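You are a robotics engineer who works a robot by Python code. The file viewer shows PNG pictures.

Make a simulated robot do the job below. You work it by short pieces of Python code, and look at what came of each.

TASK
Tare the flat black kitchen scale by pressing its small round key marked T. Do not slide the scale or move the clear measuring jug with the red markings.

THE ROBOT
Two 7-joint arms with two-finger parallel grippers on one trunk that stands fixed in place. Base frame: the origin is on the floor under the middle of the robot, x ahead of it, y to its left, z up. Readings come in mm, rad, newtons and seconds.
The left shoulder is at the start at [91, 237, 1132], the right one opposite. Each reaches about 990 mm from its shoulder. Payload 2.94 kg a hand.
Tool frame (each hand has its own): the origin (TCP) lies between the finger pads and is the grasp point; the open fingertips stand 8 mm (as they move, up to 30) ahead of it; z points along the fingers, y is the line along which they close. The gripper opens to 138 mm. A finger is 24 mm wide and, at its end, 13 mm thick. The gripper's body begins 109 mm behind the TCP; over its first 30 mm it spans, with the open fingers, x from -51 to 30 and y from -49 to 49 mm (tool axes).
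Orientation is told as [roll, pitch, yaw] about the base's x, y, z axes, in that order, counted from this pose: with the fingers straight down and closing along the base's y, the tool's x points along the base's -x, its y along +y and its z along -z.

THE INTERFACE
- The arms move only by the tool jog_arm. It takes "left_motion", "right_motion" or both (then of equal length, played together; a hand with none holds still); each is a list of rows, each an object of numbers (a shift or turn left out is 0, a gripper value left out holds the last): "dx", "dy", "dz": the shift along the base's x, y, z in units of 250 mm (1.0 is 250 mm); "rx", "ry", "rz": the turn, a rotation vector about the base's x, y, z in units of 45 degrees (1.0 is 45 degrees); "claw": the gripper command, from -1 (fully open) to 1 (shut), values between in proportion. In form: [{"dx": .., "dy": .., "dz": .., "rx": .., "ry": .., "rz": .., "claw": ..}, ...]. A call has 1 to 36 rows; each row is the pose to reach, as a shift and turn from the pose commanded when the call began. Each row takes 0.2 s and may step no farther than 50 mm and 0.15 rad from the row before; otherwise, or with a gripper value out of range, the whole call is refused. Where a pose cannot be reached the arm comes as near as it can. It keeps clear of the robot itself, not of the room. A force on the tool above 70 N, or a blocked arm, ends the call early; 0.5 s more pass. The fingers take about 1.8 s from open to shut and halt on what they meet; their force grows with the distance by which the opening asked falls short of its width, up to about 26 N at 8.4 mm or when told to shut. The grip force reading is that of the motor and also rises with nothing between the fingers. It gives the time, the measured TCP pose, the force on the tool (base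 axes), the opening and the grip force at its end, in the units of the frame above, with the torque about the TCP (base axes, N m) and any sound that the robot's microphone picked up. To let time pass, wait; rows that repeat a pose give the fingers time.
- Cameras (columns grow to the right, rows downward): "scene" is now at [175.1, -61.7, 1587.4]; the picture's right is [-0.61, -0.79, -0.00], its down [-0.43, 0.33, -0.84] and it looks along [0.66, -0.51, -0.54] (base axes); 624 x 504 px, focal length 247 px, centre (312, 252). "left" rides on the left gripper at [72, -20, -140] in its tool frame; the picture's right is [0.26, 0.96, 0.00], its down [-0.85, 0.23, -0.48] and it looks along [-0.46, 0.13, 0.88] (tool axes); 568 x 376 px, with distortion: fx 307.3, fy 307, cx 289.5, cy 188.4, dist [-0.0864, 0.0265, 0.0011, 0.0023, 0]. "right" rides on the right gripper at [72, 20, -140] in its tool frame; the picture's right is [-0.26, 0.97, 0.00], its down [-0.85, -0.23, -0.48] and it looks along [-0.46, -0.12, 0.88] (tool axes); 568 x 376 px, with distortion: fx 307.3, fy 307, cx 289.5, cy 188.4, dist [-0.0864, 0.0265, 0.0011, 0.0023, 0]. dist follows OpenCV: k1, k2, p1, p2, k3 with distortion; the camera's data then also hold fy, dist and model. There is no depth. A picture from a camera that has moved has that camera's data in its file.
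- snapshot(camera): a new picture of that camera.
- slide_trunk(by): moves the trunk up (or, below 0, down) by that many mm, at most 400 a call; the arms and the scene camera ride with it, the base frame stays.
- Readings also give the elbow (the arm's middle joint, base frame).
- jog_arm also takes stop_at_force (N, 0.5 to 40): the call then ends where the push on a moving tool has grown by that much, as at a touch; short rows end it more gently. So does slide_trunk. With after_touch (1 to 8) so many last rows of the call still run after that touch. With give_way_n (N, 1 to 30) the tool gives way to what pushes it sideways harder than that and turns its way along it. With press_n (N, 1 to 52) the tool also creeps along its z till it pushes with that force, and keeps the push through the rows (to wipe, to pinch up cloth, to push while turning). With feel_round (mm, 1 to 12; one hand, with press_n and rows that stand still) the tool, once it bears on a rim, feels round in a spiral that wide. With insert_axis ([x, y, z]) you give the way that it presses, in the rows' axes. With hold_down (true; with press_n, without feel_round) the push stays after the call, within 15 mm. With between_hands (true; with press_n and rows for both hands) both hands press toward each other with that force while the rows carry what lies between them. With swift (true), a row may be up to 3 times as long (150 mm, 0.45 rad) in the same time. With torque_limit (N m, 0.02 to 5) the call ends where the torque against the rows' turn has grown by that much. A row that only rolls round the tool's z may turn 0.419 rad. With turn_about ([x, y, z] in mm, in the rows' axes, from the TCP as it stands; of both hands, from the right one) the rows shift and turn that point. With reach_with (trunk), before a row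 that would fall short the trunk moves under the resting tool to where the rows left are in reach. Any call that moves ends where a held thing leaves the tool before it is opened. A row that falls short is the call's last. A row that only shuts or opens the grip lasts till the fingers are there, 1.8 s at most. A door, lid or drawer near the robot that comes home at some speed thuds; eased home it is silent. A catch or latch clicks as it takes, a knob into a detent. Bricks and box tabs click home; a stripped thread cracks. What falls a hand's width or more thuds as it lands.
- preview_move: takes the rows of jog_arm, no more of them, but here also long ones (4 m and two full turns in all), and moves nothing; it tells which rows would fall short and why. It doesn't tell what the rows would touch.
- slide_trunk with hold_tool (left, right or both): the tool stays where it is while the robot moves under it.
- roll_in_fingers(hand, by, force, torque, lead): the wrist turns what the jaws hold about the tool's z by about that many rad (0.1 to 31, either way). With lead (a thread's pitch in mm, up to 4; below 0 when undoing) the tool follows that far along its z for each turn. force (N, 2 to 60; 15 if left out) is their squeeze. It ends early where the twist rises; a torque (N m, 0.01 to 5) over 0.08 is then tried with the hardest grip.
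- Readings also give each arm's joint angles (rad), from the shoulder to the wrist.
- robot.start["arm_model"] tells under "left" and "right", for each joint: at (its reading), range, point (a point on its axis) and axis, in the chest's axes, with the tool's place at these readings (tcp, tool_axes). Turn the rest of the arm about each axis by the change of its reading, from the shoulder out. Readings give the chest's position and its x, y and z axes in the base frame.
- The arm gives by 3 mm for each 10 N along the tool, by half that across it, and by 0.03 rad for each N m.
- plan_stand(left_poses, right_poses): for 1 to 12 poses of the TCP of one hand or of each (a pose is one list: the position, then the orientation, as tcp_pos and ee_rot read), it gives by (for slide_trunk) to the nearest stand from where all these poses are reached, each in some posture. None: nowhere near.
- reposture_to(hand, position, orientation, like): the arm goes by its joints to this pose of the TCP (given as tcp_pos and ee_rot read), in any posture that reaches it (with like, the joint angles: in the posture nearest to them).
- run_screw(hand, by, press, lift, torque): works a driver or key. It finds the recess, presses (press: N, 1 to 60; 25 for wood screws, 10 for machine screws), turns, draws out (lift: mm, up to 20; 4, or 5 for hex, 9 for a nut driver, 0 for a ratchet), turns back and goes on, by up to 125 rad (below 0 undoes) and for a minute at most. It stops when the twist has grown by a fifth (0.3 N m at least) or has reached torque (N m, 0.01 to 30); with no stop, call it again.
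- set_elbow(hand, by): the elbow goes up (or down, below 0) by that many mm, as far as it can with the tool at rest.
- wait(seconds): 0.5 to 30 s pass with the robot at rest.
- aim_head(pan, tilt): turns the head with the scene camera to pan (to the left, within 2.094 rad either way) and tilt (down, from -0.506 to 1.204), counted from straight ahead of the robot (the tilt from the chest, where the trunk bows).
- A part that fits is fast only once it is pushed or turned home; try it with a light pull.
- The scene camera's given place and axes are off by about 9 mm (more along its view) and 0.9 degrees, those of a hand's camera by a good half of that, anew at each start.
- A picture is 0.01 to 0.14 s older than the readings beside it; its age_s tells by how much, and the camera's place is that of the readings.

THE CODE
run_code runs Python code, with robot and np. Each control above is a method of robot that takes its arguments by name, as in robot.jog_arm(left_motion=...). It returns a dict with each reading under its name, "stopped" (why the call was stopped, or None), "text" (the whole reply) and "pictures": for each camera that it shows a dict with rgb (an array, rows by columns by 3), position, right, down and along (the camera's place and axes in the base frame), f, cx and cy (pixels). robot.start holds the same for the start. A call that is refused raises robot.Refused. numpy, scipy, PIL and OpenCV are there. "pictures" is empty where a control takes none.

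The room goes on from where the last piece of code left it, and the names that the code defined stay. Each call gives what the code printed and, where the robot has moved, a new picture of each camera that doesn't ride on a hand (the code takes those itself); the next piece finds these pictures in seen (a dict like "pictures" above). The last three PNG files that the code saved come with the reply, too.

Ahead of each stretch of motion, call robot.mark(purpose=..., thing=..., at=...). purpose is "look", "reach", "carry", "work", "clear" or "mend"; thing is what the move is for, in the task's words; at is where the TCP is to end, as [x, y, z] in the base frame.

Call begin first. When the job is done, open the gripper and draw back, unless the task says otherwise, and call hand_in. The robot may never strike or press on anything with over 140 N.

Request:
begin()

```text
The code runs in /workdir/runs/start0.
t: 0.0
left_tcp_pos: [588.1, -48.6, 1299.2]
left_ee_rot: [0.001, 0.0, 0.0]
left_ft_force: [0.4, 0.5, 0.0]
left_torque: [0.0, -0.01, -0.01]
left_width: 138.1
left_grip_force: 0.0
left_joint angles: [2.506, 0.431, -1.443, 0.775, 2.258, -2.011, 1.025]
left_elbow: [352.2, 163.1, 1391.3]
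right_tcp_pos: [426.6, -529.4, 1112.2]
right_ee_rot: [0.001, -0.001, 0.0]
right_ft_force: [0.9, -0.2, 0.4]
right_torque: [-0.01, 0.02, 0.02]
right_width: 137.9
right_grip_force: 0.1
right_joint angles: [0.681, 2.169, -0.215, 1.897, 2.218, -1.707, 0.353]
right_elbow: [77.4, -560.2, 1309.3]
trunk travel left (down, up): [-270.0, 464.0]
chest position: [52.9, -0.5, 1099.0]
chest axes: [[0.9891, 0.0003, -0.1473], [-0.0002, 1.0, 0.0004], [0.1473, -0.0004, 0.9891]]
head pan, tilt: [-0.658, 0.574]
at 0 s; pictures: scene
```

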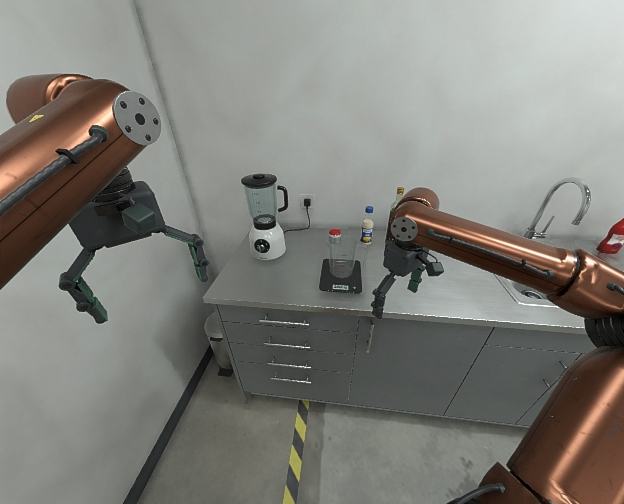

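```python
from PIL import Image
import cv2
print(robot.start.keys())
print(robot.start['arm_model'])
s=robot.snapshot(camera='scene')['pictures']['scene']
print({k:v for k,v in s.items() if k!='rgb'})
im=Image.fromarray(s['rgb']).crop((290,200,410,320)).resize((960,960),Image.BICUBIC); im.save('scene_zoom.png')
for c in ['left','right']:
    p=robot.snapshot(camera=c)['pictures'][c]
    print({k:v for k,v in p.items() if k!='rgb'})
    Image.fromarray(p['rgb']).resize((1136,752),Image.BICUBIC).save(c+'.png')
    globals()['p_'+c]=p
```

```text
dict_keys(['stopped', 'text', 't', 'left_tcp_pos', 'left_ee_rot', 'left_ft_force', 'left_torque', 'left_width', 'left_grip_force', 'left_joint angles', 'left_elbow', 'right_tcp_pos', 'right_ee_rot', 'right_ft_force', 'right_torque', 'right_width', 'right_grip_force', 'right_joint angles', 'right_elbow', 'trunk travel left (down, up)', 'chest position', 'chest axes', 'head pan, tilt', 'pictures', 'arm_model'])
{'left': {'at': [2.50629, 0.43145, -1.44269, 0.7744, 2.25863, -2.0101, 1.02468], 'range': [[-1.15192, 2.96706], [-0.40143, 2.56563], [-2.56563, 2.56563], [0.03491, 2.51327], [-2.86234, 2.86234], [-2.00713, 2.00713], [-3.00197, 3.00197]], 'point': [[19.6, 175.4, 0.0], [32.6, 237.7, 37.7], [98.6, 225.3, 127.7], [251.9, 164.9, 334.0], [310.0, 99.5, 408.6], [459.9, -48.2, 532.1], [468.0, -48.2, 477.7]], 'axis': [[0.0, -0.9555, -0.2951], [-0.8051, -0.1751, 0.5667], [-0.588, 0.1104, -0.8013], [0.8085, 0.0487, -0.5865], [-0.4023, 0.7731, -0.4904], [-0.8452, -0.5195, -0.1257], [-0.1475, 0.0006, 0.9891]], 'slides': [False, False, False, False, False, False, False], 'tcp': [497.8, -48.4, 277.9], 'tool_axes': [[-0.9891, -0.0002, -0.1475], [-0.0001, 1.0, -0.0006], [0.1475, -0.0006, -0.9891]]}, 'right': {'at': [0.6805, 2.16962, -0.21485,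 1.89665, 2.21796, -1.70641, 0.35168], 'range': [[-1.15192, 2.96706], [-0.40143, 2.56563], [-2.56563, 2.56563], [0.03491, 2.51327], [-2.86234, 2.86234], [-2.00713, 2.00713], [-3.00197, 3.00197]], 'point': [[19.6, -174.5, 0.2], [33.4, -247.0, 4.9], [12.5, -341.9, 61.2], [-7.9, -561.0, 207.0], [95.1, -547.9, 256.5], [328.9, -529.1, 323.4], [337.0, -529.1, 269.0]], 'axis': [[-0.0002, -0.9552, 0.2959], [-0.7771, -0.1861, -0.6012], [-0.1854, -0.8452, 0.5013], [-0.422, 0.5292, 0.7362], [0.9001, 0.3417, 0.2703], [0.3409, -0.9387, 0.0512], [0.1471, -0.0005, -0.9891]], 'slides': [False, False, False, False, False, False, False], 'tcp': [366.7, -529.2, 69.2], 'tool_axes': [[-0.9891, -0.0003, -0.1471], [-0.0002, 1.0, -0.0005], [0.1471, -0.0005, -0.9891]]}}
{'position': array([ 175.1,  -61.7, 1587.4]), 'right': array([-6.112e-01, -7.915e-01, -1.000e-04]), 'down': array([-0.4299,  0.3322, -0.8395]), 'along': array([ 0.6645, -0.5131, -0.5433]), 'f': 247.2, 'cx': 312.0, 'cy': 252.0, 'age_s': 0.117}
{'position': array([ 515.6,  -69.2, 1440.1]), 'right': array([-2.623e-01,  9.650e-01, -4.000e-04]), 'down': array([0.8482, 0.2307, 0.4769]), 'along': array([ 0.4603,  0.1247, -0.8789]), 'f': 307.3, 'cx': 289.5, 'cy': 188.4, 'fy': 307.0, 'dist': array([-0.0864,  0.0265,  0.0011,  0.0023,  0.    ]), 'model': 'radial', 'age_s': 0.109}
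{'position': array([ 353.5, -511.6, 1252.7]), 'right': array([2.622e-01, 9.650e-01, 9.000e-04]), 'down': array([ 0.8495, -0.2313,  0.4742]), 'along': array([ 0.4578, -0.1237, -0.8805]), 'f': 307.3, 'cx': 289.5, 'cy': 188.4, 'fy': 307.0, 'dist': array([-0.0864,  0.0265,  0.0011,  0.0023,  0.    ]), 'model': 'radial', 'age_s': 0.1}
at 0 s; pictures: scene_zoom.png, left.png, right.png
```

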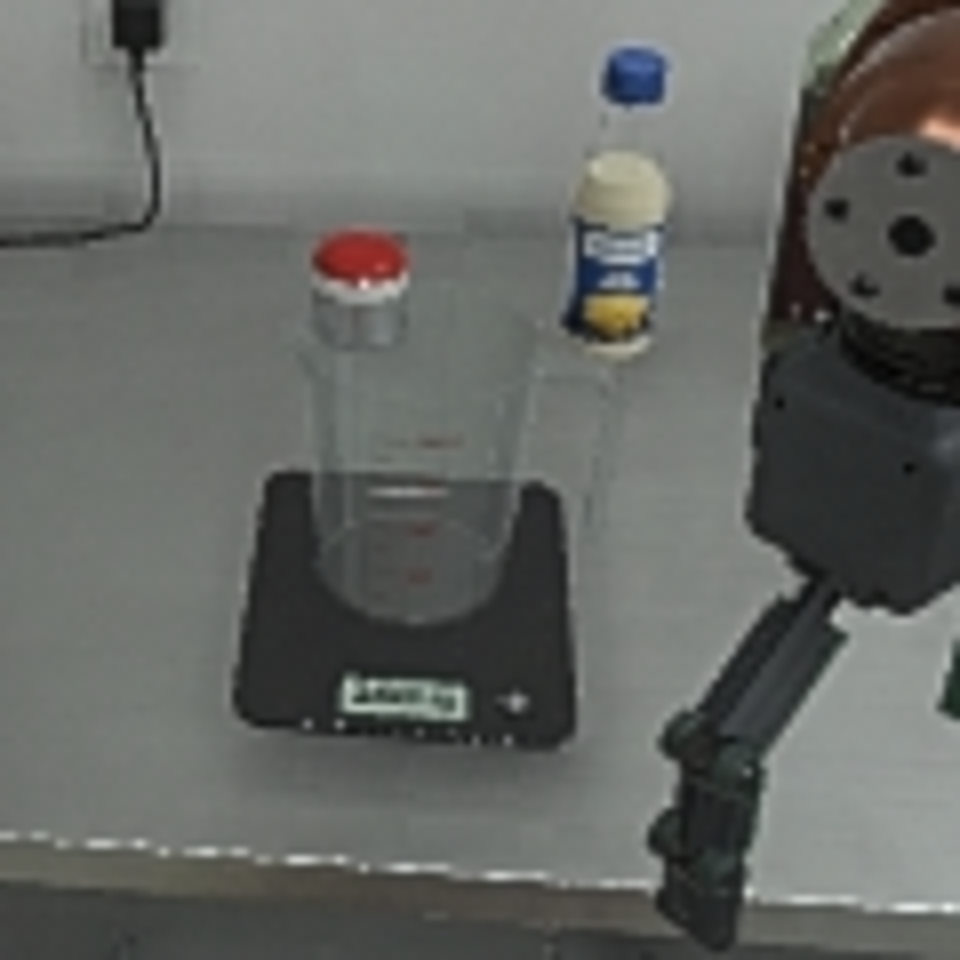

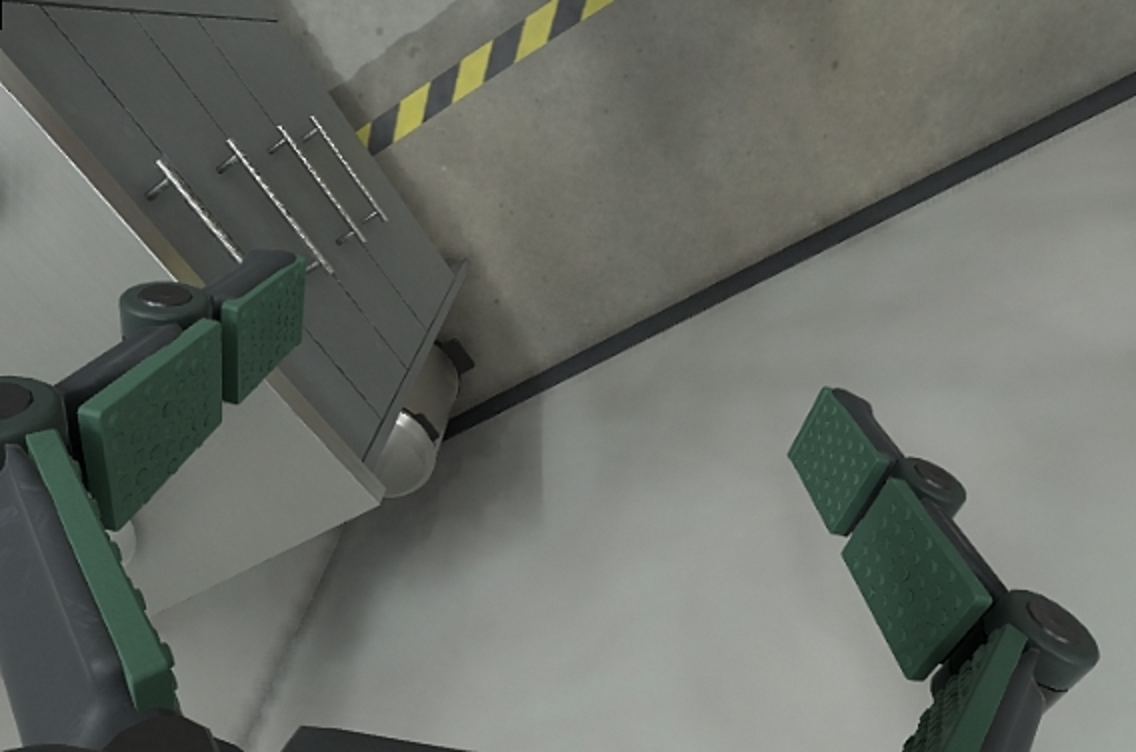

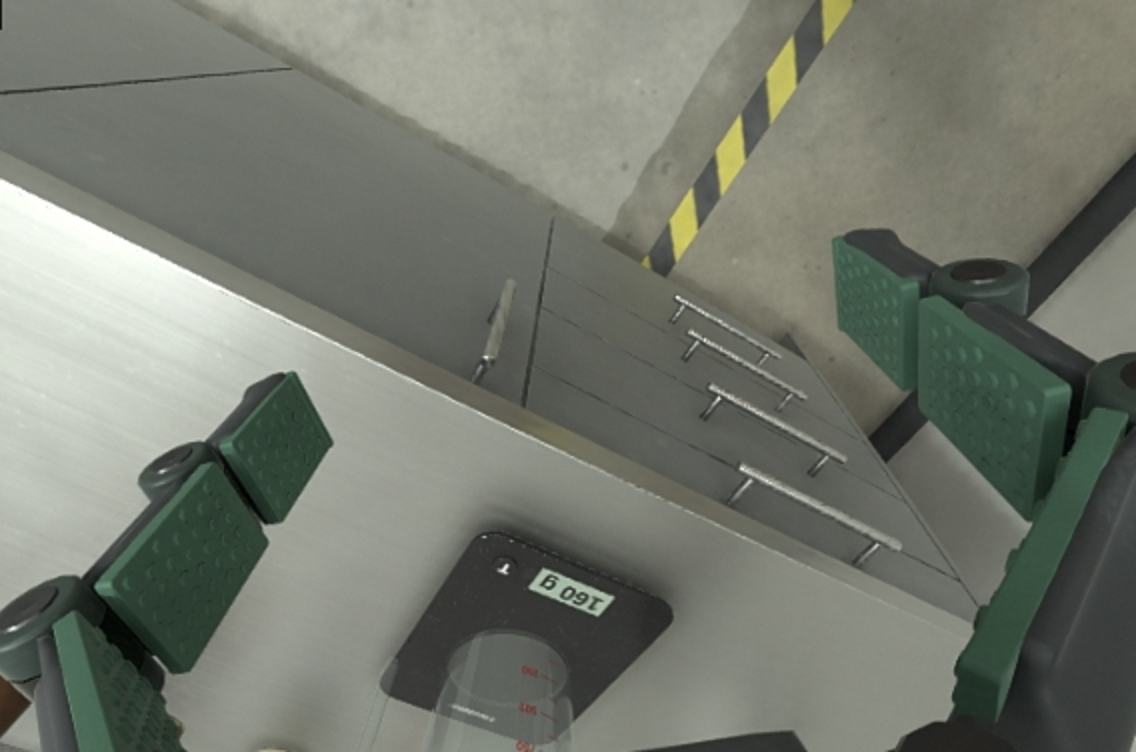

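```python
def ray(p,u,v):
    if 'dist' in p:
        K=np.array([[p['f'],0,p['cx']],[0,p['fy'],p['cy']],[0,0,1]])
        x,y=cv2.undistortPoints(np.array([[[u,v]]],float),K,np.array(p['dist']))[0,0]
    else:
        x,y=(u-p['cx'])/p['f'],(v-p['cy'])/p['f']
    d=np.array(p['right'])*x+np.array(p['down'])*y+np.array(p['along'])
    return np.array(p['position'],float),d/np.linalg.norm(d)
def tri(rs):
    A=np.zeros((3,3));b=np.zeros(3)
    for o,d in rs:
        M=np.eye(3)-np.outer(d,d);A+=M;b+=M@o
    X=np.linalg.solve(A,b)
    return X,[round(float(np.linalg.norm(np.cross(X-o,d))),1) for o,d in rs]
def onz(p,u,v,z):
    o,d=ray(p,u,v);return o+d*(z-o[2])/d[2]
def proj(p,X):
    v=np.array(X,float)-p['position']
    c=np.array([v@p['right'],v@p['down'],v@p['along']])
    if 'dist' in p:
        K=np.array([[p['f'],0,p['cx']],[0,p['fy'],p['cy']],[0,0,1]])
        return cv2.projectPoints(c.reshape(1,1,3),np.zeros(3),np.zeros(3),K,np.array(p['dist']))[0].ravel()
    return np.array([p['cx']+p['f']*c[0]/c[2],p['cy']+p['f']*c[1]/c[2]])
def zoom(p,box,k,name):
    Image.fromarray(p['rgb']).crop(box).resize(((box[2]-box[0])*k,(box[3]-box[1])*k),Image.BICUBIC).save(name)
s0=s;r0=p_right
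def S(x,y): return ray(s0,290+x/8-.5,200+y/8-.5)
def R(x,y): return ray(r0,x/2-.5,y/2-.5)
for n,a,b in [('key',(514,701),(505,568)),('disp',(406,697),(572,592)),('FR',(570,745),(487,533)),('FL',(237,720),(672,607)),('BR',(556,487),(383,688))]:
    print(n,tri([S(*a),R(*b)]))
zoom(r0,(170,240,360,376),6,'rz.png')
```

```text
key (array([ 667.52650733, -654.61921339,  927.02028043]), [5.1, 5.1])
disp (array([ 702.60114858, -613.1483387 ,  928.15883331]), [4.6, 4.6])
FR (array([ 630.0864324 , -654.96906933,  926.55672376]), [3.5, 3.5])
FL (array([ 752.27350324, -544.36070569,  916.06197402]), [4.1, 4.1])
BR (array([ 795.38888403, -819.48448558,  915.09503853]), [6.6, 6.6])
at 0 s; pictures: rz.png
```

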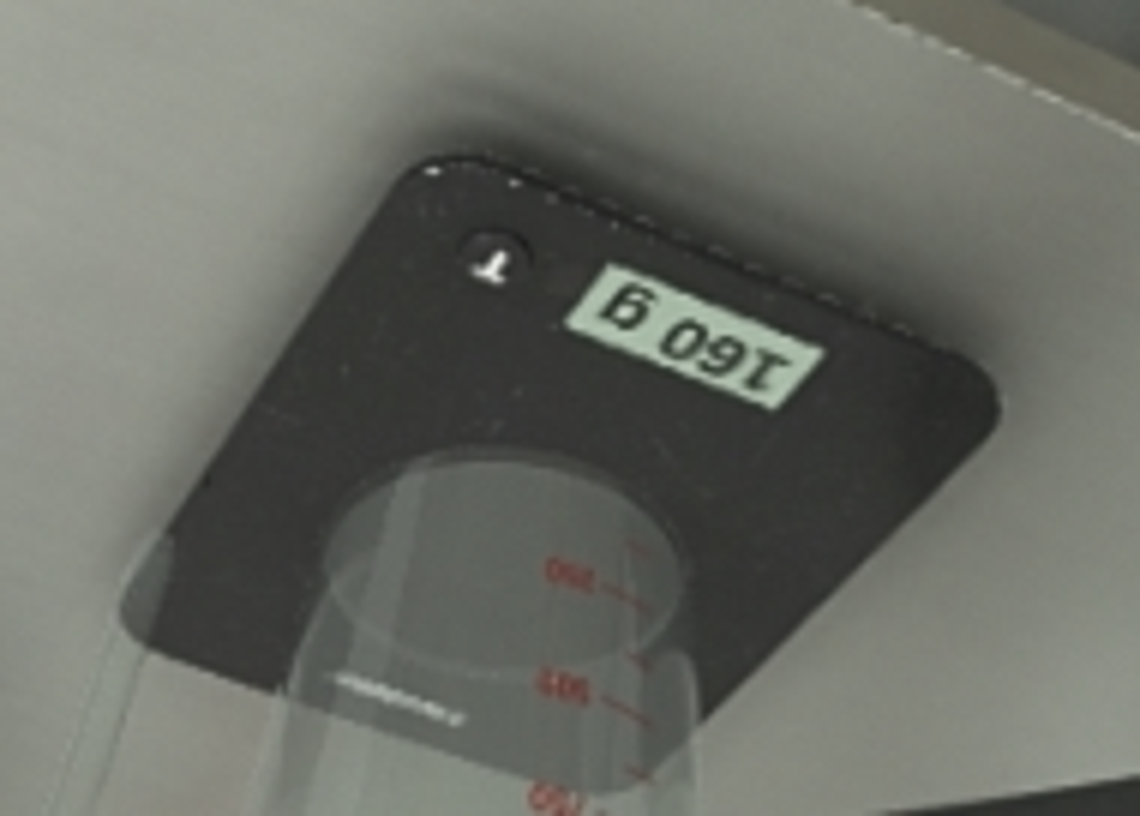

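```python
def Z(x,y,z): return onz(r0,170+x/6-.5,240+y/6-.5,z)
for z in (915,925):
    print('z',z)
    for n,a in [('key',(495,262)),('keyL',(458,258)),('keyR',(533,258)),('jugc',(505,565)),('jugfront',(505,455)),('jugL',(325,565)),('jugR',(685,570)),('d1',(610,263)),('d2',(825,349)),('d3',(778,409)),('d4',(565,323))]:
        print(n,Z(*a,z).round(1))
def SZ(x,y,z): return onz(s0,290+x/8-.5,200+y/8-.5,z)
print('jug base scene',SZ(410,570,922),SZ(317,570,922),SZ(503,570,922))
for z in (1060,1080,1100,1120):
    print(z,SZ(420,325,z).round(),SZ(305,325,z).round(),SZ(537,325,z).round(),SZ(615,375,z-20).round())
from scipy.spatial.transform import Rotation as Rot
R0=np.diag([-1.,1,-1])
def Rtool(e): return Rot.from_euler('xyz',e).as_matrix()@R0
print(robot.preview_move.__doc__)
zoom(s0,(310,220,380,300),12,'sz.png')
```

```text
z 915
key [ 671.4 -656.7  915. ]
keyL [ 667.7 -665.3  915. ]
keyR [ 672.5 -646.9  915. ]
jugc [ 786.6 -693.2  915. ]
jugfront [ 741.5 -677.8  915. ]
jugL [ 774.  -743.7  915. ]
jugR [ 801.8 -643.9  915. ]
d1 [ 679.2 -628.7  915. ]
d2 [ 723.5 -583.7  915. ]
d3 [ 742.6 -601.2  915. ]
d4 [ 696.7 -646.2  915. ]
z 925
key [ 662.  -652.4  925. ]
keyL [ 658.4 -660.7  925. ]
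keyR [ 663.1 -642.9  925. ]
jugc [ 773.7 -687.8  925. ]
jugfront [ 730.  -672.9  925. ]
jugL [ 761.5 -736.8  925. ]
jugR [ 788.5 -639.9  925. ]
d1 [ 669.5 -625.2  925. ]
d2 [ 712.6 -581.6  925. ]
d3 [ 731.1 -598.6  925. ]
d4 [ 686.6 -642.2  925. ]
jug base scene [ 789.8768582  -697.46769581  922.        ] [ 821.39060523 -656.66869347  922.        ] [ 758.36359949 -738.26606597  922.        ]
1060 [ 816. -717. 1060.] [ 853. -669. 1060.] [ 778. -766. 1060.] [ 739. -787. 1040.]
1080 [ 791. -692. 1080.] [ 827. -646. 1080.] [ 755. -740. 1080.] [ 718. -761. 1060.]
1100 [ 767. -667. 1100.] [ 802. -623. 1100.] [ 732. -713. 1100.] [ 698. -734. 1080.]
1120 [ 743. -643. 1120.] [ 776. -600. 1120.] [ 709. -686. 1120.] [ 677. -708. 1100.]
None
at 0 s; pictures: sz.png
```

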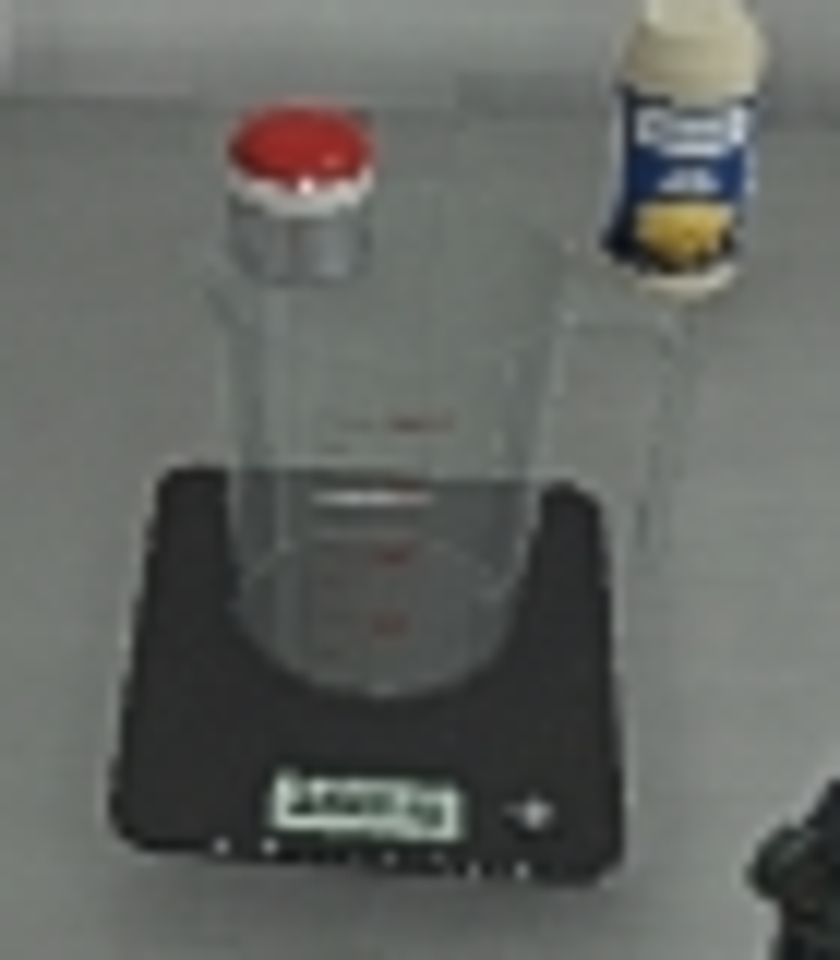

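```python
key=np.array([666,-654.5,924.])
eul=np.array([0,-0.30,-0.45]); Rt=Rtool(eul)
tipc=np.array([10,0,30.])
pre=key+np.array([0,0,50])-Rt@tipc
def rows_to(p0,R_0,p1,R_1,n,claw=None):
    rv=Rot.from_matrix(R_1@R_0.T).as_rotvec();out=[]
    for i in range(1,n+1):
        t=i/n;s=t*t*(3-2*t)
        d=(np.array(p1)-p0)*s/250;r=rv*s/(np.pi/4)
        row=dict(dx=d[0],dy=d[1],dz=d[2],rx=r[0],ry=r[1],rz=r[2])
        if claw is not None: row['claw']=claw
        out.append({k:float(v) for k,v in row.items()})
    return out
p0=np.array(robot.start['right_tcp_pos']);Rs=Rtool(robot.start['right_ee_rot'])
rows=rows_to(p0,Rs,pre,Rt,11,1)
print(pre)
last=dict(rows[-1]);last['dz']-=65/250
print(robot.preview_move(right_motion=rows+[last])['text'])
```

```text
[ 666.61929032 -654.79915133 1005.61529674]
every row is in reach
at 0 s; pictures: scene
```

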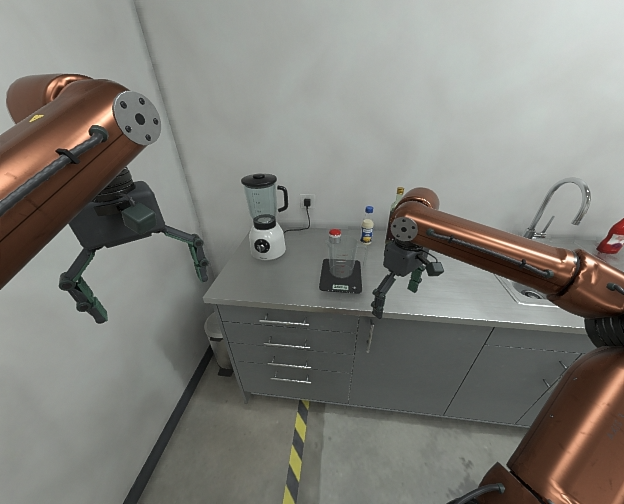

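```python
robot.mark(purpose='reach',thing='small round key marked T on the kitchen scale',at=[float(v) for v in pre])
r=robot.jog_arm(right_motion=rows)
print(r['text'])
r1=robot.snapshot(camera='right')['pictures']['right']
s1=robot.snapshot(camera='scene')['pictures']['scene']
st1=r
print(proj(r1,key))
zoom(r1,(0,0,568,376),2,'right.png')
zoom(s1,(290,200,410,320),8,'sz.png')
```

```text
t: 3.0
left_tcp_pos: [588.1, -48.8, 1299.1]
left_ee_rot: [0.003, 0.0, 0.0]
left_ft_force: [0.5, -0.1, -0.1]
left_torque: [-0.01, -0.03, 0.01]
left_width: 138.1
left_grip_force: 0.1
left_joint angles: [2.506, 0.431, -1.442, 0.773, 2.258, -2.011, 1.025]
left_elbow: [352.2, 163.1, 1391.3]
right_tcp_pos: [665.9, -653.9, 1005.0]
right_ee_rot: [0.002, -0.296, -0.449]
right_ft_force: [0.6, 0.0, 0.1]
right_torque: [-0.04, 0.01, -0.01]
right_width: 0.0
right_grip_force: 20.5
right_joint angles: [1.075, 1.408, -0.48, 1.339, 1.314, -1.7, 0.565]
right_elbow: [270.0, -577.8, 1120.0]
right joints allow a turn about the tool's z of: [2.618, -3.491]
trunk travel left (down, up): [-270.0, 464.0]
chest position: [53.0, -0.6, 1098.9]
chest axes: [[0.9891, 0.0001, -0.1474], [0.0, 1.0, 0.0005], [0.1474, -0.0005, 0.9891]]
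head pan, tilt: [-0.658, 0.574]
[281.27999573 106.32139254]
at 3 s; pictures: scene, right.png, sz.png
```

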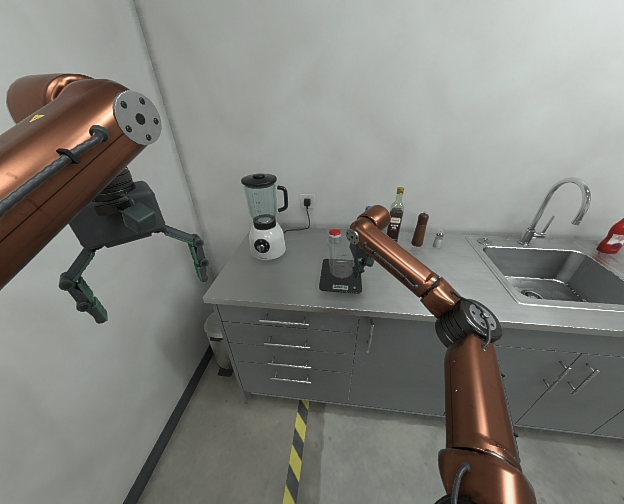

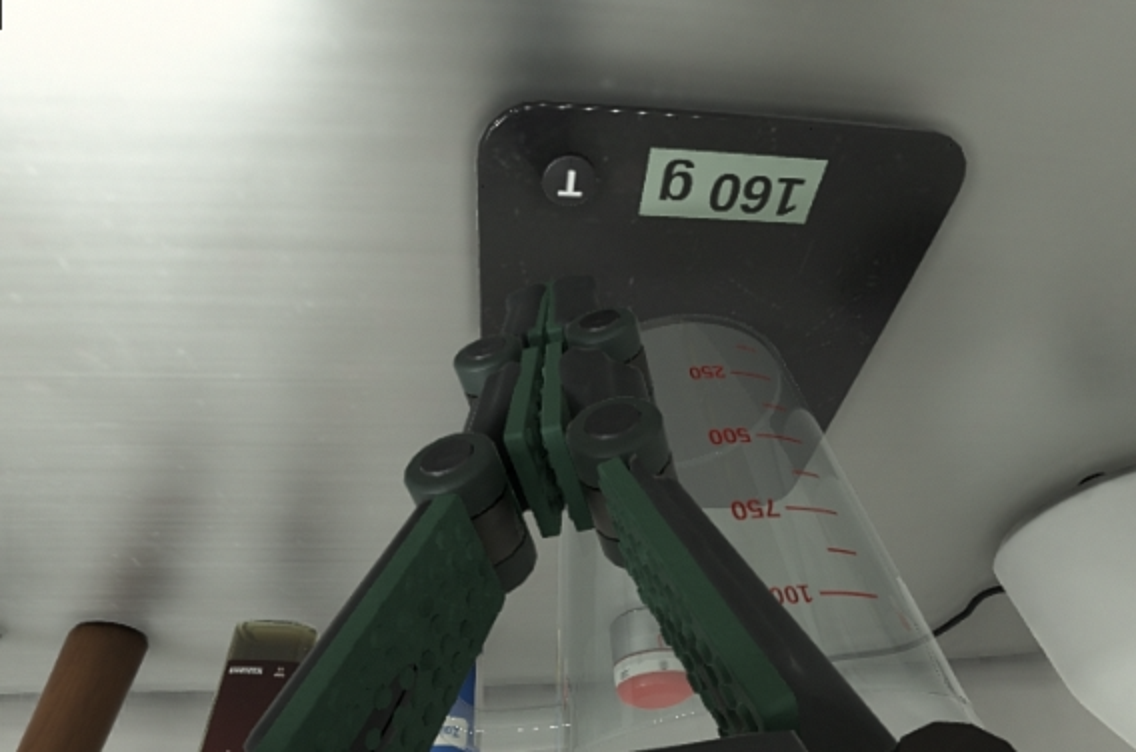

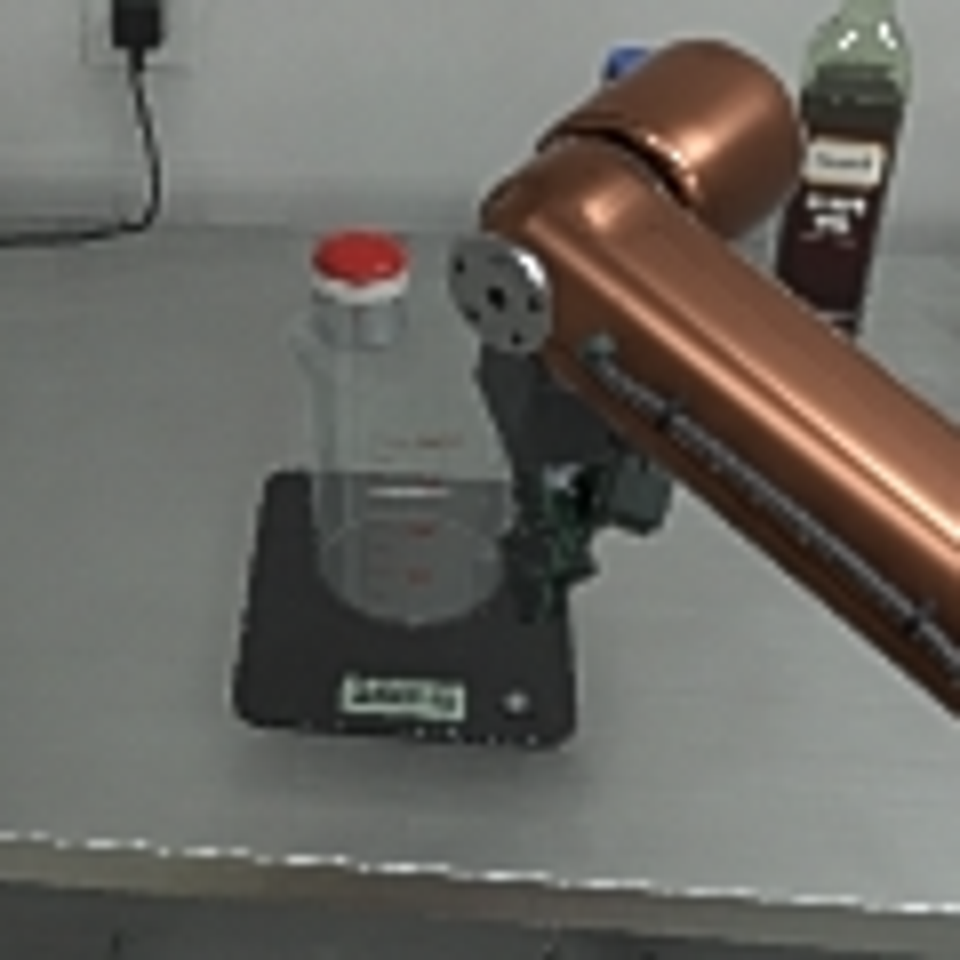

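```python
def R1(x,y): return ray(r1,x/2-.5,y/2-.5)
def R0z(x,y): return ray(r0,170+x/6-.5,240+y/6-.5)
for n,a,b in [('key',(493,266),(570,183)),('d1',(610,263),(651,148)),('d2',(825,349),(828,160)),('d3',(778,409),(805,224)),('d4',(565,323),(639,214)),('250',(570,574),(707,373)),('500',(565,685),(730,436))]:
    print(n,tri([R0z(*a),R1(*b)]))
P=np.array(st1['right_tcp_pos']);Rn=Rtool(st1['right_ee_rot'])
print(Rn.T@(r1['position']-P))
for z in (0,8,15,20,25,30):
    print(z,[ (2*(proj(r1,P+Rn@np.array([x,y,z]))+.5)).round() for x,y in [(12,0),(12,13),(12,-13),(0,0)]])
a=r1['rgb'][60:200,220:340].astype(float)
a=(np.clip(a/140,0,1)**0.7*255).astype(np.uint8)
Image.fromarray(a).resize((960,1120),Image.BICUBIC).save('rz.png')
```

```text
key (array([ 652.41244412, -644.78245551,  936.855439  ]), [3.3, 3.3])
d1 (array([ 659.80155925, -618.17171984,  936.62688405]), [3.3, 3.3])
d2 (array([ 696.82527917, -576.19184968,  942.04833787]), [2.8, 2.8])
d3 (array([ 712.44934916, -592.12274025,  943.43965999]), [2.5, 2.5])
d4 (array([ 676.93329459, -635.01097413,  935.52490749]), [3.2, 3.2])
250 (array([ 719.18470111, -644.573987  ,  974.26869172]), [3.2, 3.2])
500 (array([ 707.81102432, -639.64591691, 1011.20517281]), [3.2, 3.2])
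[  71.16270987   18.51830696 -140.74356479]
0 [array([570., 329.]), array([621., 317.]), array([521., 342.]), array([583., 370.])]
8 [array([571., 317.]), array([619., 305.]), array([523., 329.]), array([583., 357.])]
15 [array([571., 307.]), array([618., 295.]), array([526., 319.]), array([583., 346.])]
20 [array([572., 300.]), array([617., 289.]), array([527., 312.]), array([583., 338.])]
25 [array([572., 294.]), array([616., 283.]), array([528., 305.]), array([583., 331.])]
30 [array([572., 288.]), array([615., 277.]), array([530., 299.]), array([583., 324.])]
at 3 s; pictures: rz.png
```

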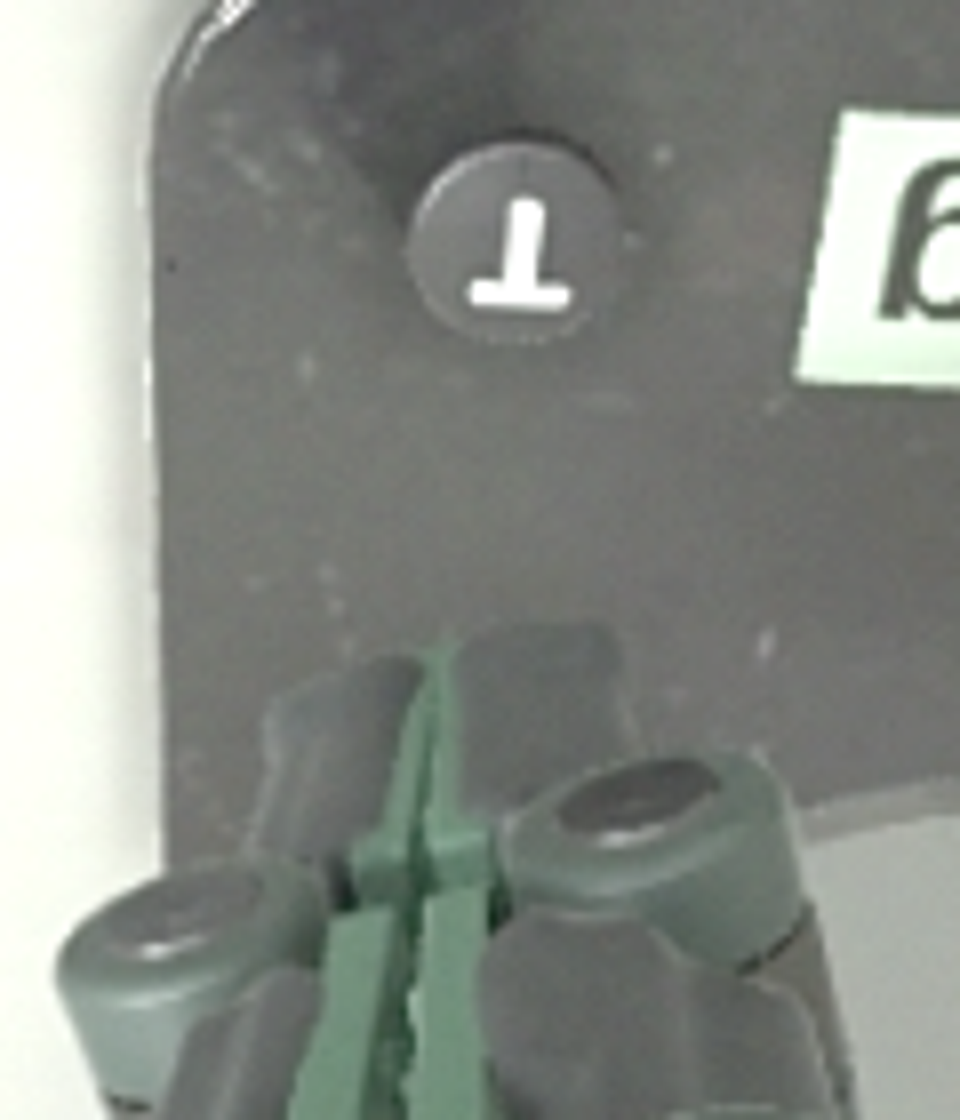

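```python
def zz(p,box,k,g=1.0,top=255):
    a=p['rgb'][box[1]:box[3],box[0]:box[2]].astype(float)
    a=(np.clip(a/top,0,1)**g*255).astype(np.uint8)
    return Image.fromarray(a).resize(((box[2]-box[0])*k,(box[3]-box[1])*k),Image.BICUBIC)
W=Image.new('RGB',(1280,800))
W.paste(zz(r0,(95,170,175,270),8,0.7),(0,0));W.paste(zz(r0,(400,105,480,205),8,0.7),(640,0));W.save('f.png')
zz(r1,(225,40,495,180),5,0.7).save('rz.png')
for x,y in [(12,-69),(-12,-69),(12,69),(-12,69)]:
    print(x,y,proj(r0,p0+Rs@np.array([x,y,8]))+.5)
print(Rs.T@(r0['position']-p0))
for p,Rr in((r0,Rs),(r1,Rn)): print(Rr.T@np.array([p['right'],p['down'],p['along']]).T)
```

```text
12 -69 [168.94574551 191.68169569]
-12 -69 [186.5437526  225.78633252]
12 69 [419.71994699 128.87065097]
-12 69 [422.97277202 170.56939021]
[  72.95946347   17.94056411 -140.55515945]
[[-2.62200769e-01 -8.49973775e-01 -4.56919271e-01]
 [ 9.65000155e-01 -2.30826534e-01 -1.24580895e-01]
 [ 3.27200564e-04 -4.73581326e-01  8.80833219e-01]]
[[-0.25937834 -0.85064344 -0.45717909]
 [ 0.96580874 -0.22797438 -0.12370187]
 [ 0.00105317 -0.4736039   0.88061993]]
at 3 s; pictures: f.png, rz.png
```

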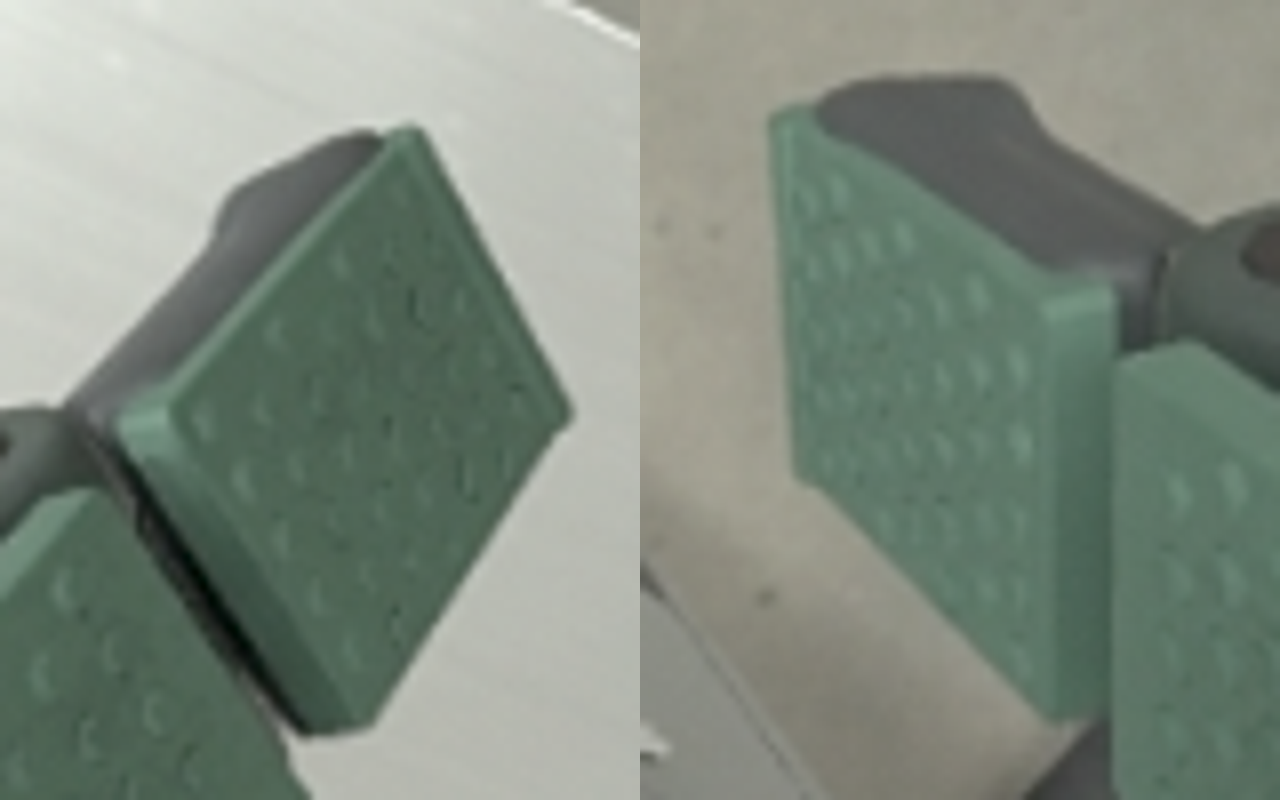

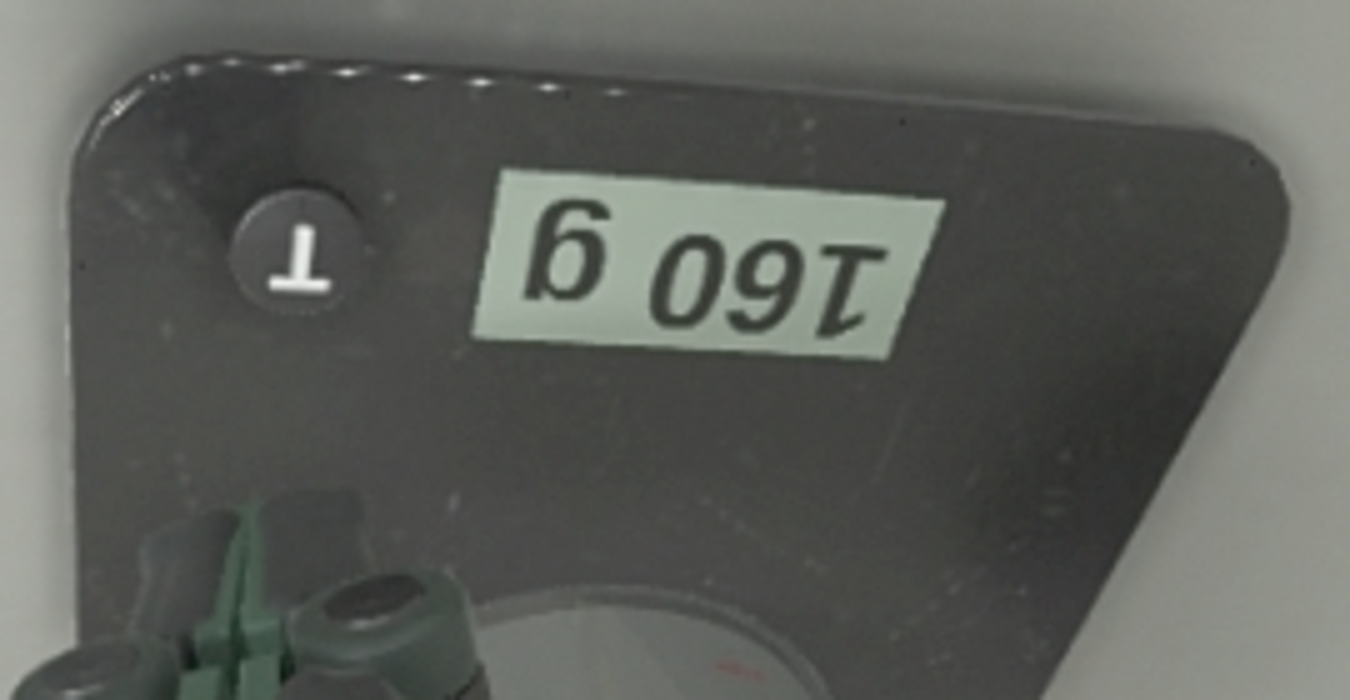

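```python
from scipy.optimize import least_squares
def adj(p,c):
    Rc=np.array([p['right'],p['down'],p['along']]).T
    q=dict(p);q['position']=np.array(p['position'])+Rc@c[:3]
    Rc=Rc@Rot.from_rotvec(c[3:6]).as_matrix()
    q['right'],q['down'],q['along']=Rc.T
    return q
fL=lambda x,y:np.array([95+x/8-.5,170+y/8-.5]); fR=lambda x,y:np.array([400+(x-640)/8-.5,105+y/8-.5])
z0=lambda x,y:np.array([170+x/6-.5,240+y/6-.5]); z1=lambda x,y:np.array([225+x/5-.5,40+y/5-.5]); zs=lambda x,y:np.array([290+x/8-.5,200+y/8-.5])
obs0=[z0(608,262),z0(827,349),z0(779,410),z0(564,324),z0(494,264)]
obs1=[z1(501,167),z1(947,200),z1(887,360),z1(471,337),z1(299,252)]
obss=[zs(467,722),zs(342,713),zs(344,677),zs(468,684),zs(515,701)]
def pts(x):
    cx,cy,cz,a,w,h=x[12:18];u=np.array([np.cos(a),np.sin(a),0]);v=np.array([np.sin(a),-np.cos(a),0]);c=np.array([cx,cy,cz])
    return [c-u*w-v*h,c+u*w-v*h,c+u*w+v*h,c-u*w+v*h,x[18:21]]
def res(x):
    a0=adj(adj(r0,x[:6]),x[27:33]);a1=adj(adj(r1,x[:6]),x[33:39]);sc=adj(s0,x[6:12]);o=[]
    for X,u0,u1,us in zip(pts(x),obs0,obs1,obss):
        o+=list((proj(a0,X)-u0)/.4)+list((proj(a1,X)-u1)/.4)+list((proj(sc,X)-us)/.5)
    w,zt,zb,yt,yb,zc=x[21:27]
    for T,u in [((w,-yt,zt),fL(418,123)),((-w,-yt,zt),fL(576,415)),((w,-yb,zb),fL(165,408)),((-w,-yb,zb),fL(372,728)),((w,yt,zt),fR(768,116)),((-w,yt,zt),fR(795,474)),((w,yb,zb),fR(1043,305)),((-w,yb,zb),fR(1050,728))]:
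        o+=list((proj(adj(r0,x[:6]),p0+Rs@np.array(T))-u)/1.0)
    o+=list((proj(a1,P+Rn@np.array([w,0,zc]))-z1(251,499))/1.0)
    o+=list(x[:3]/3.5)+list(x[3:6]/.007)+list(x[6:9]/7)+list(x[9:12]/.012)
    o+=[(x[20]-x[14]-2)/1,(w-12)/1,(zt-8)/2,(yt-69)/1,(yb-69)/1,(zc-29)/4]
    for c in (x[27:33],x[33:39]): o+=list(c[:3]/.7)+list(c[3:]/.002)
    return np.array(o)
x0=np.r_[np.zeros(12),700,-612,925,.78,31,12,660,-650,927,12,8,-20,69,69,30,np.zeros(12)]
f=least_squares(res,x0,x_scale='jac');x=f.x
np.set_printoptions(suppress=True,precision=3,linewidth=150)
sd=np.sqrt(np.diag(np.linalg.inv(f.jac.T@f.jac)))
print(f.cost);print(x[:6],x[6:12]);print('disp',x[12:18]);print('key',x[18:21],sd[18:21]);print('fing',x[21:27],sd[21:27]);print(x[27:]);print(f.fun.round(1))
print('tip now',P+Rn@np.array([x[21],0,x[26]]))
```

```text
13.825958186170883
[ 6.153  3.027  8.956 -0.004  0.004 -0.008] [-1.693  1.643 -0.132 -0.006 -0.004  0.006]
disp [ 704.273 -603.615  926.65     0.788   30.699   12.344]
key [ 664.719 -642.939  929.136] [1.695 1.259 3.328]
fing [ 11.874   6.436 -26.328  69.495  70.516  25.272] [0.208 1.638 1.73  0.675 0.676 2.597]
[-0.144  0.138 -0.086 -0.001 -0.001  0.001 -0.501 -0.602 -0.09   0.001 -0.    -0.001]
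[ 0.9  0.  -0.2  0.2 -0.2 -0.6  0.5  0.9  0.1 -0.3 -0.1 -0.8 -0.8 -0.3 -0.1 -0.3  0.1  0.1 -0.5  0.1 -0.1  0.  -0.4  0.7 -0.3 -0.6  0.3  0.2  0.6
  0.7  0.6  0.2  0.1 -0.2  0.4  0.2  0.1  0.6  0.2 -0.   0.1 -0.1 -0.1 -0.1 -0.3 -0.1 -0.6 -0.5  1.8  0.9  2.6 -0.6  0.6 -1.1 -0.2  0.2 -0.  -0.5
 -0.3  0.5  0.5 -0.1 -0.8  0.5  1.5 -0.9 -0.2  0.2 -0.1 -0.3 -0.3  0.4 -0.7 -0.9 -0.1  0.5 -0.2 -0.4]
tip now [ 662.331 -652.124  977.364]
at 3 s; pictures: none, as the robot has not moved
```

```python
key=x[18:21].copy();tipT=np.array([x[21]-1,0,x[26]])
tip=P+Rn@tipT
d=key+np.array([0,0,12])-tip
print(d)
robot.mark(purpose='reach',thing='small round key marked T on the kitchen scale',at=[float(v) for v in P+d])
st2=robot.jog_arm(right_motion=rows_to(P,Rn,P+d,Rn,4))
print({k:st2[k] for k in st2 if k.startswith('right') or k=='stopped'})
r2=robot.snapshot(camera='right')['pictures']['right']
P2=np.array(st2['right_tcp_pos']);Rn2=Rtool(st2['right_ee_rot'])
a2=adj(r2,x[:6])
print([((proj(a2,X)+.5-[225,70])*5).round() for X in pts(x)])
print('tip',P2+Rn2@tipT)
zz(r2,(225,70,525,210),5,0.7).save('rz.png')
zoom(r2,(0,0,568,376),2,'right.png')
```

```text
[  1.526   9.601 -36.519]
{'stopped': None, 'right_tcp_pos': [666.7, -645.2, 969.8], 'right_ee_rot': [0.002, -0.296, -0.449], 'right_ft_force': [-0.6, -0.5, 0.1], 'right_torque': [0.02, 0.01, 0.05], 'right_width': 0.0, 'right_grip_force': 20.1, 'right_joint angles': [0.99, 1.405, -0.469, 1.398, 1.311, -1.639, 0.609], 'right_elbow': [261.2, -584.1, 1102.8], "right joints allow a turn about the tool's z of": [2.443, -3.491]}
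[array([469., 190.]), array([975., 217.]), array([904., 383.]), array([438., 367.]), array([242., 285.])]
tip [ 663.993 -643.839  942.456]
at 5 s; pictures: scene, rz.png, right.png
```

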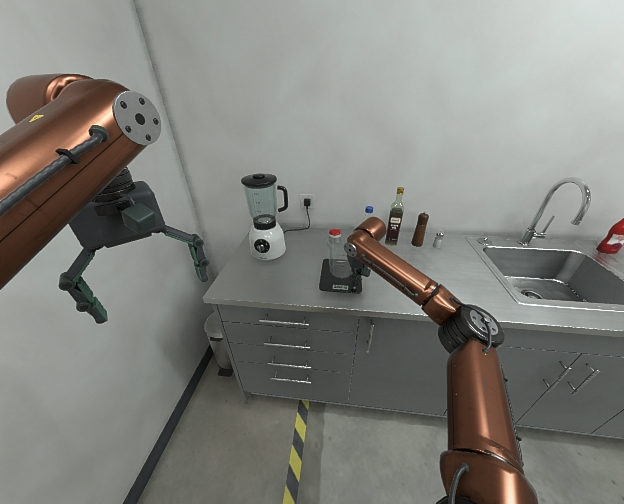

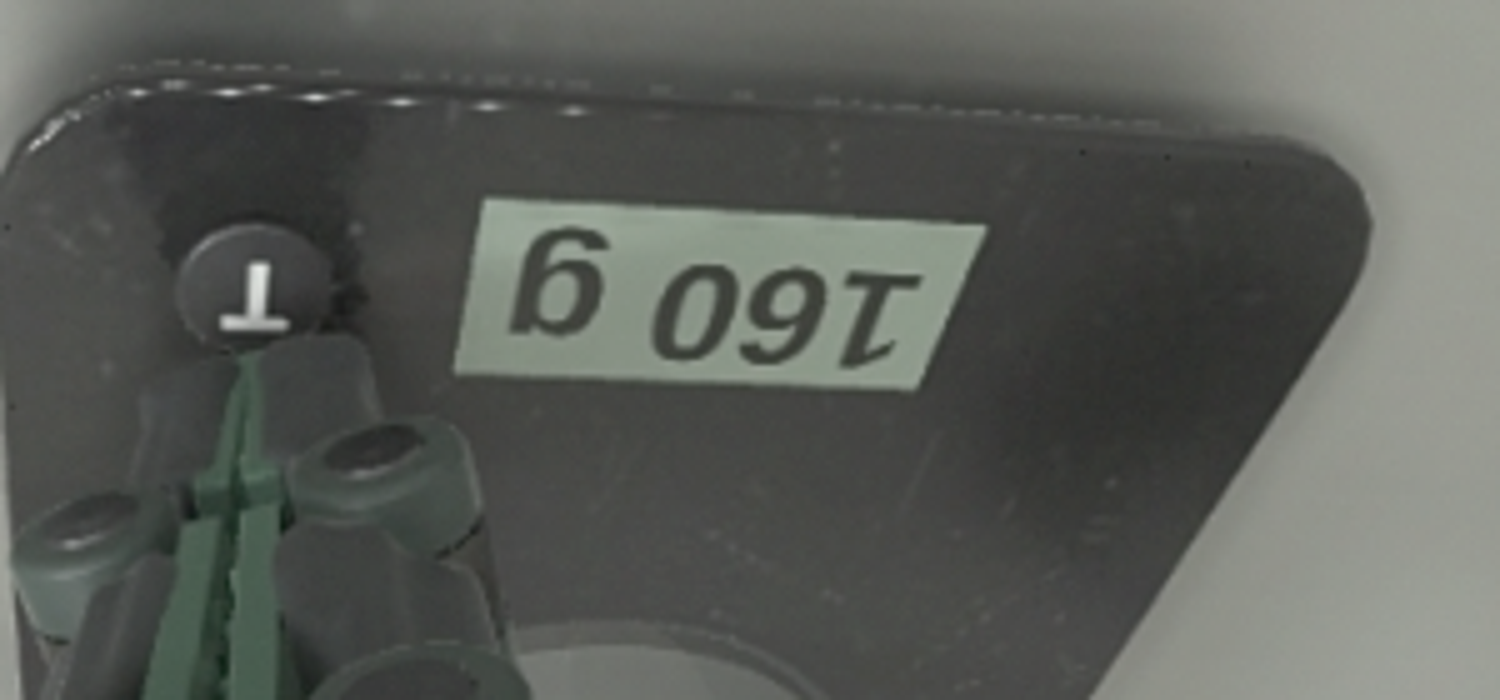

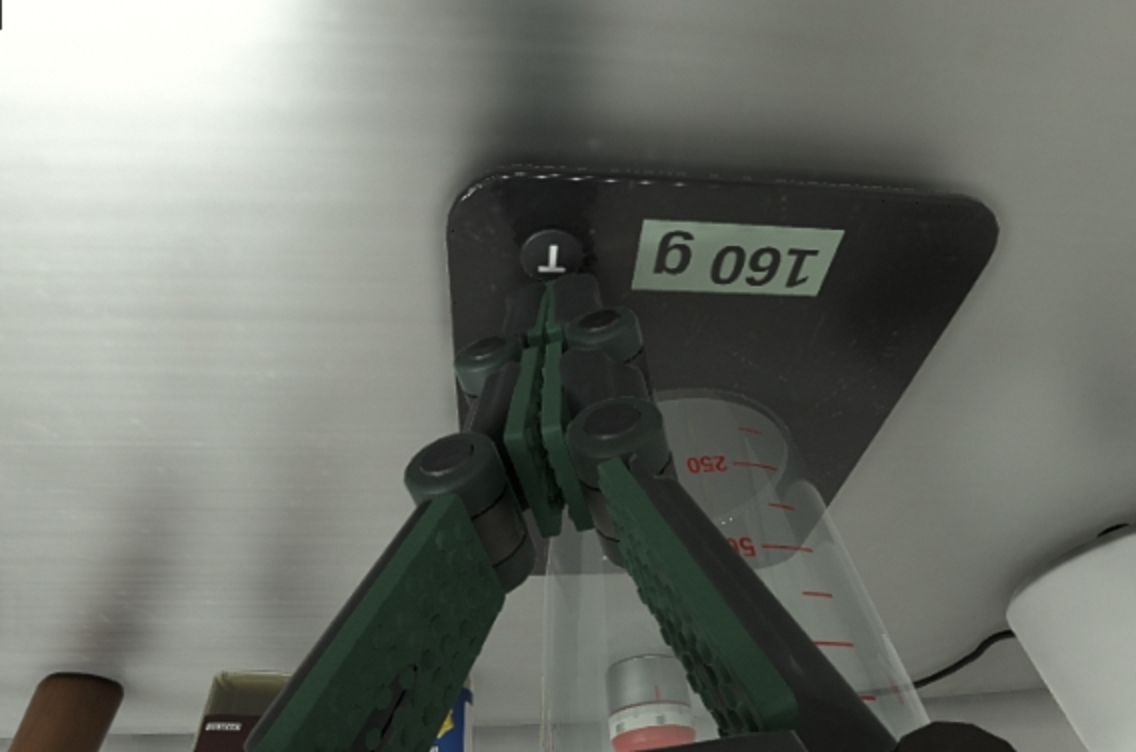

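```python
robot.mark(purpose='work',thing='small round key marked T on the kitchen scale',at=[float(v) for v in P2+np.array([1,1.7,-15])])
rows=[]
for i,z in enumerate([3,6,8.5,10.5,12,13.5,15,16.5,18,19.5,21,22.5,24]):
    k=min(1,(i+1)/2)
    rows.append(dict(dx=k*1.0/250,dy=k*1.7/250,dz=-z/250))
for z in (16,4): rows.append(dict(dx=1.0/250,dy=1.7/250,dz=-z/250))
st3=robot.jog_arm(right_motion=rows,stop_at_force=5,after_touch=2)
print(st3['text'])
r3=robot.snapshot(camera='right')['pictures']['right']
zoom(r3,(0,0,568,376),2,'right.png')
```

```text
t: 8.6
left_tcp_pos: [588.2, -49.0, 1299.0]
left_ee_rot: [0.003, 0.0, 0.0]
left_ft_force: [0.6, -0.1, -0.1]
left_torque: [0.02, 0.0, 0.01]
left_width: 138.1
left_grip_force: 0.0
left_joint angles: [2.506, 0.431, -1.442, 0.773, 2.258, -2.011, 1.025]
left_elbow: [352.2, 163.1, 1391.3]
right_tcp_pos: [669.3, -644.2, 977.5]
right_ee_rot: [0.002, -0.296, -0.451]
right_ft_force: [1.0, 0.3, 0.4]
right_torque: [0.02, -0.01, 0.01]
right_width: 0.0
right_grip_force: 19.9
right_joint angles: [1.007, 1.4, -0.468, 1.393, 1.307, -1.656, 0.607]
right_elbow: [263.4, -581.2, 1103.0]
right joints allow a turn about the tool's z of: [2.443, -3.491]
a touch in row 10; it went on from row 14
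trunk travel left (down, up): [-270.0, 464.0]
chest position: [53.1, -0.7, 1098.9]
chest axes: [[0.9891, 0.0001, -0.1475], [0.0, 1.0, 0.0006], [0.1475, -0.0006, 0.9891]]
head pan, tilt: [-0.658, 0.574]
heard: click
at 9 s; pictures: scene, right.png
```

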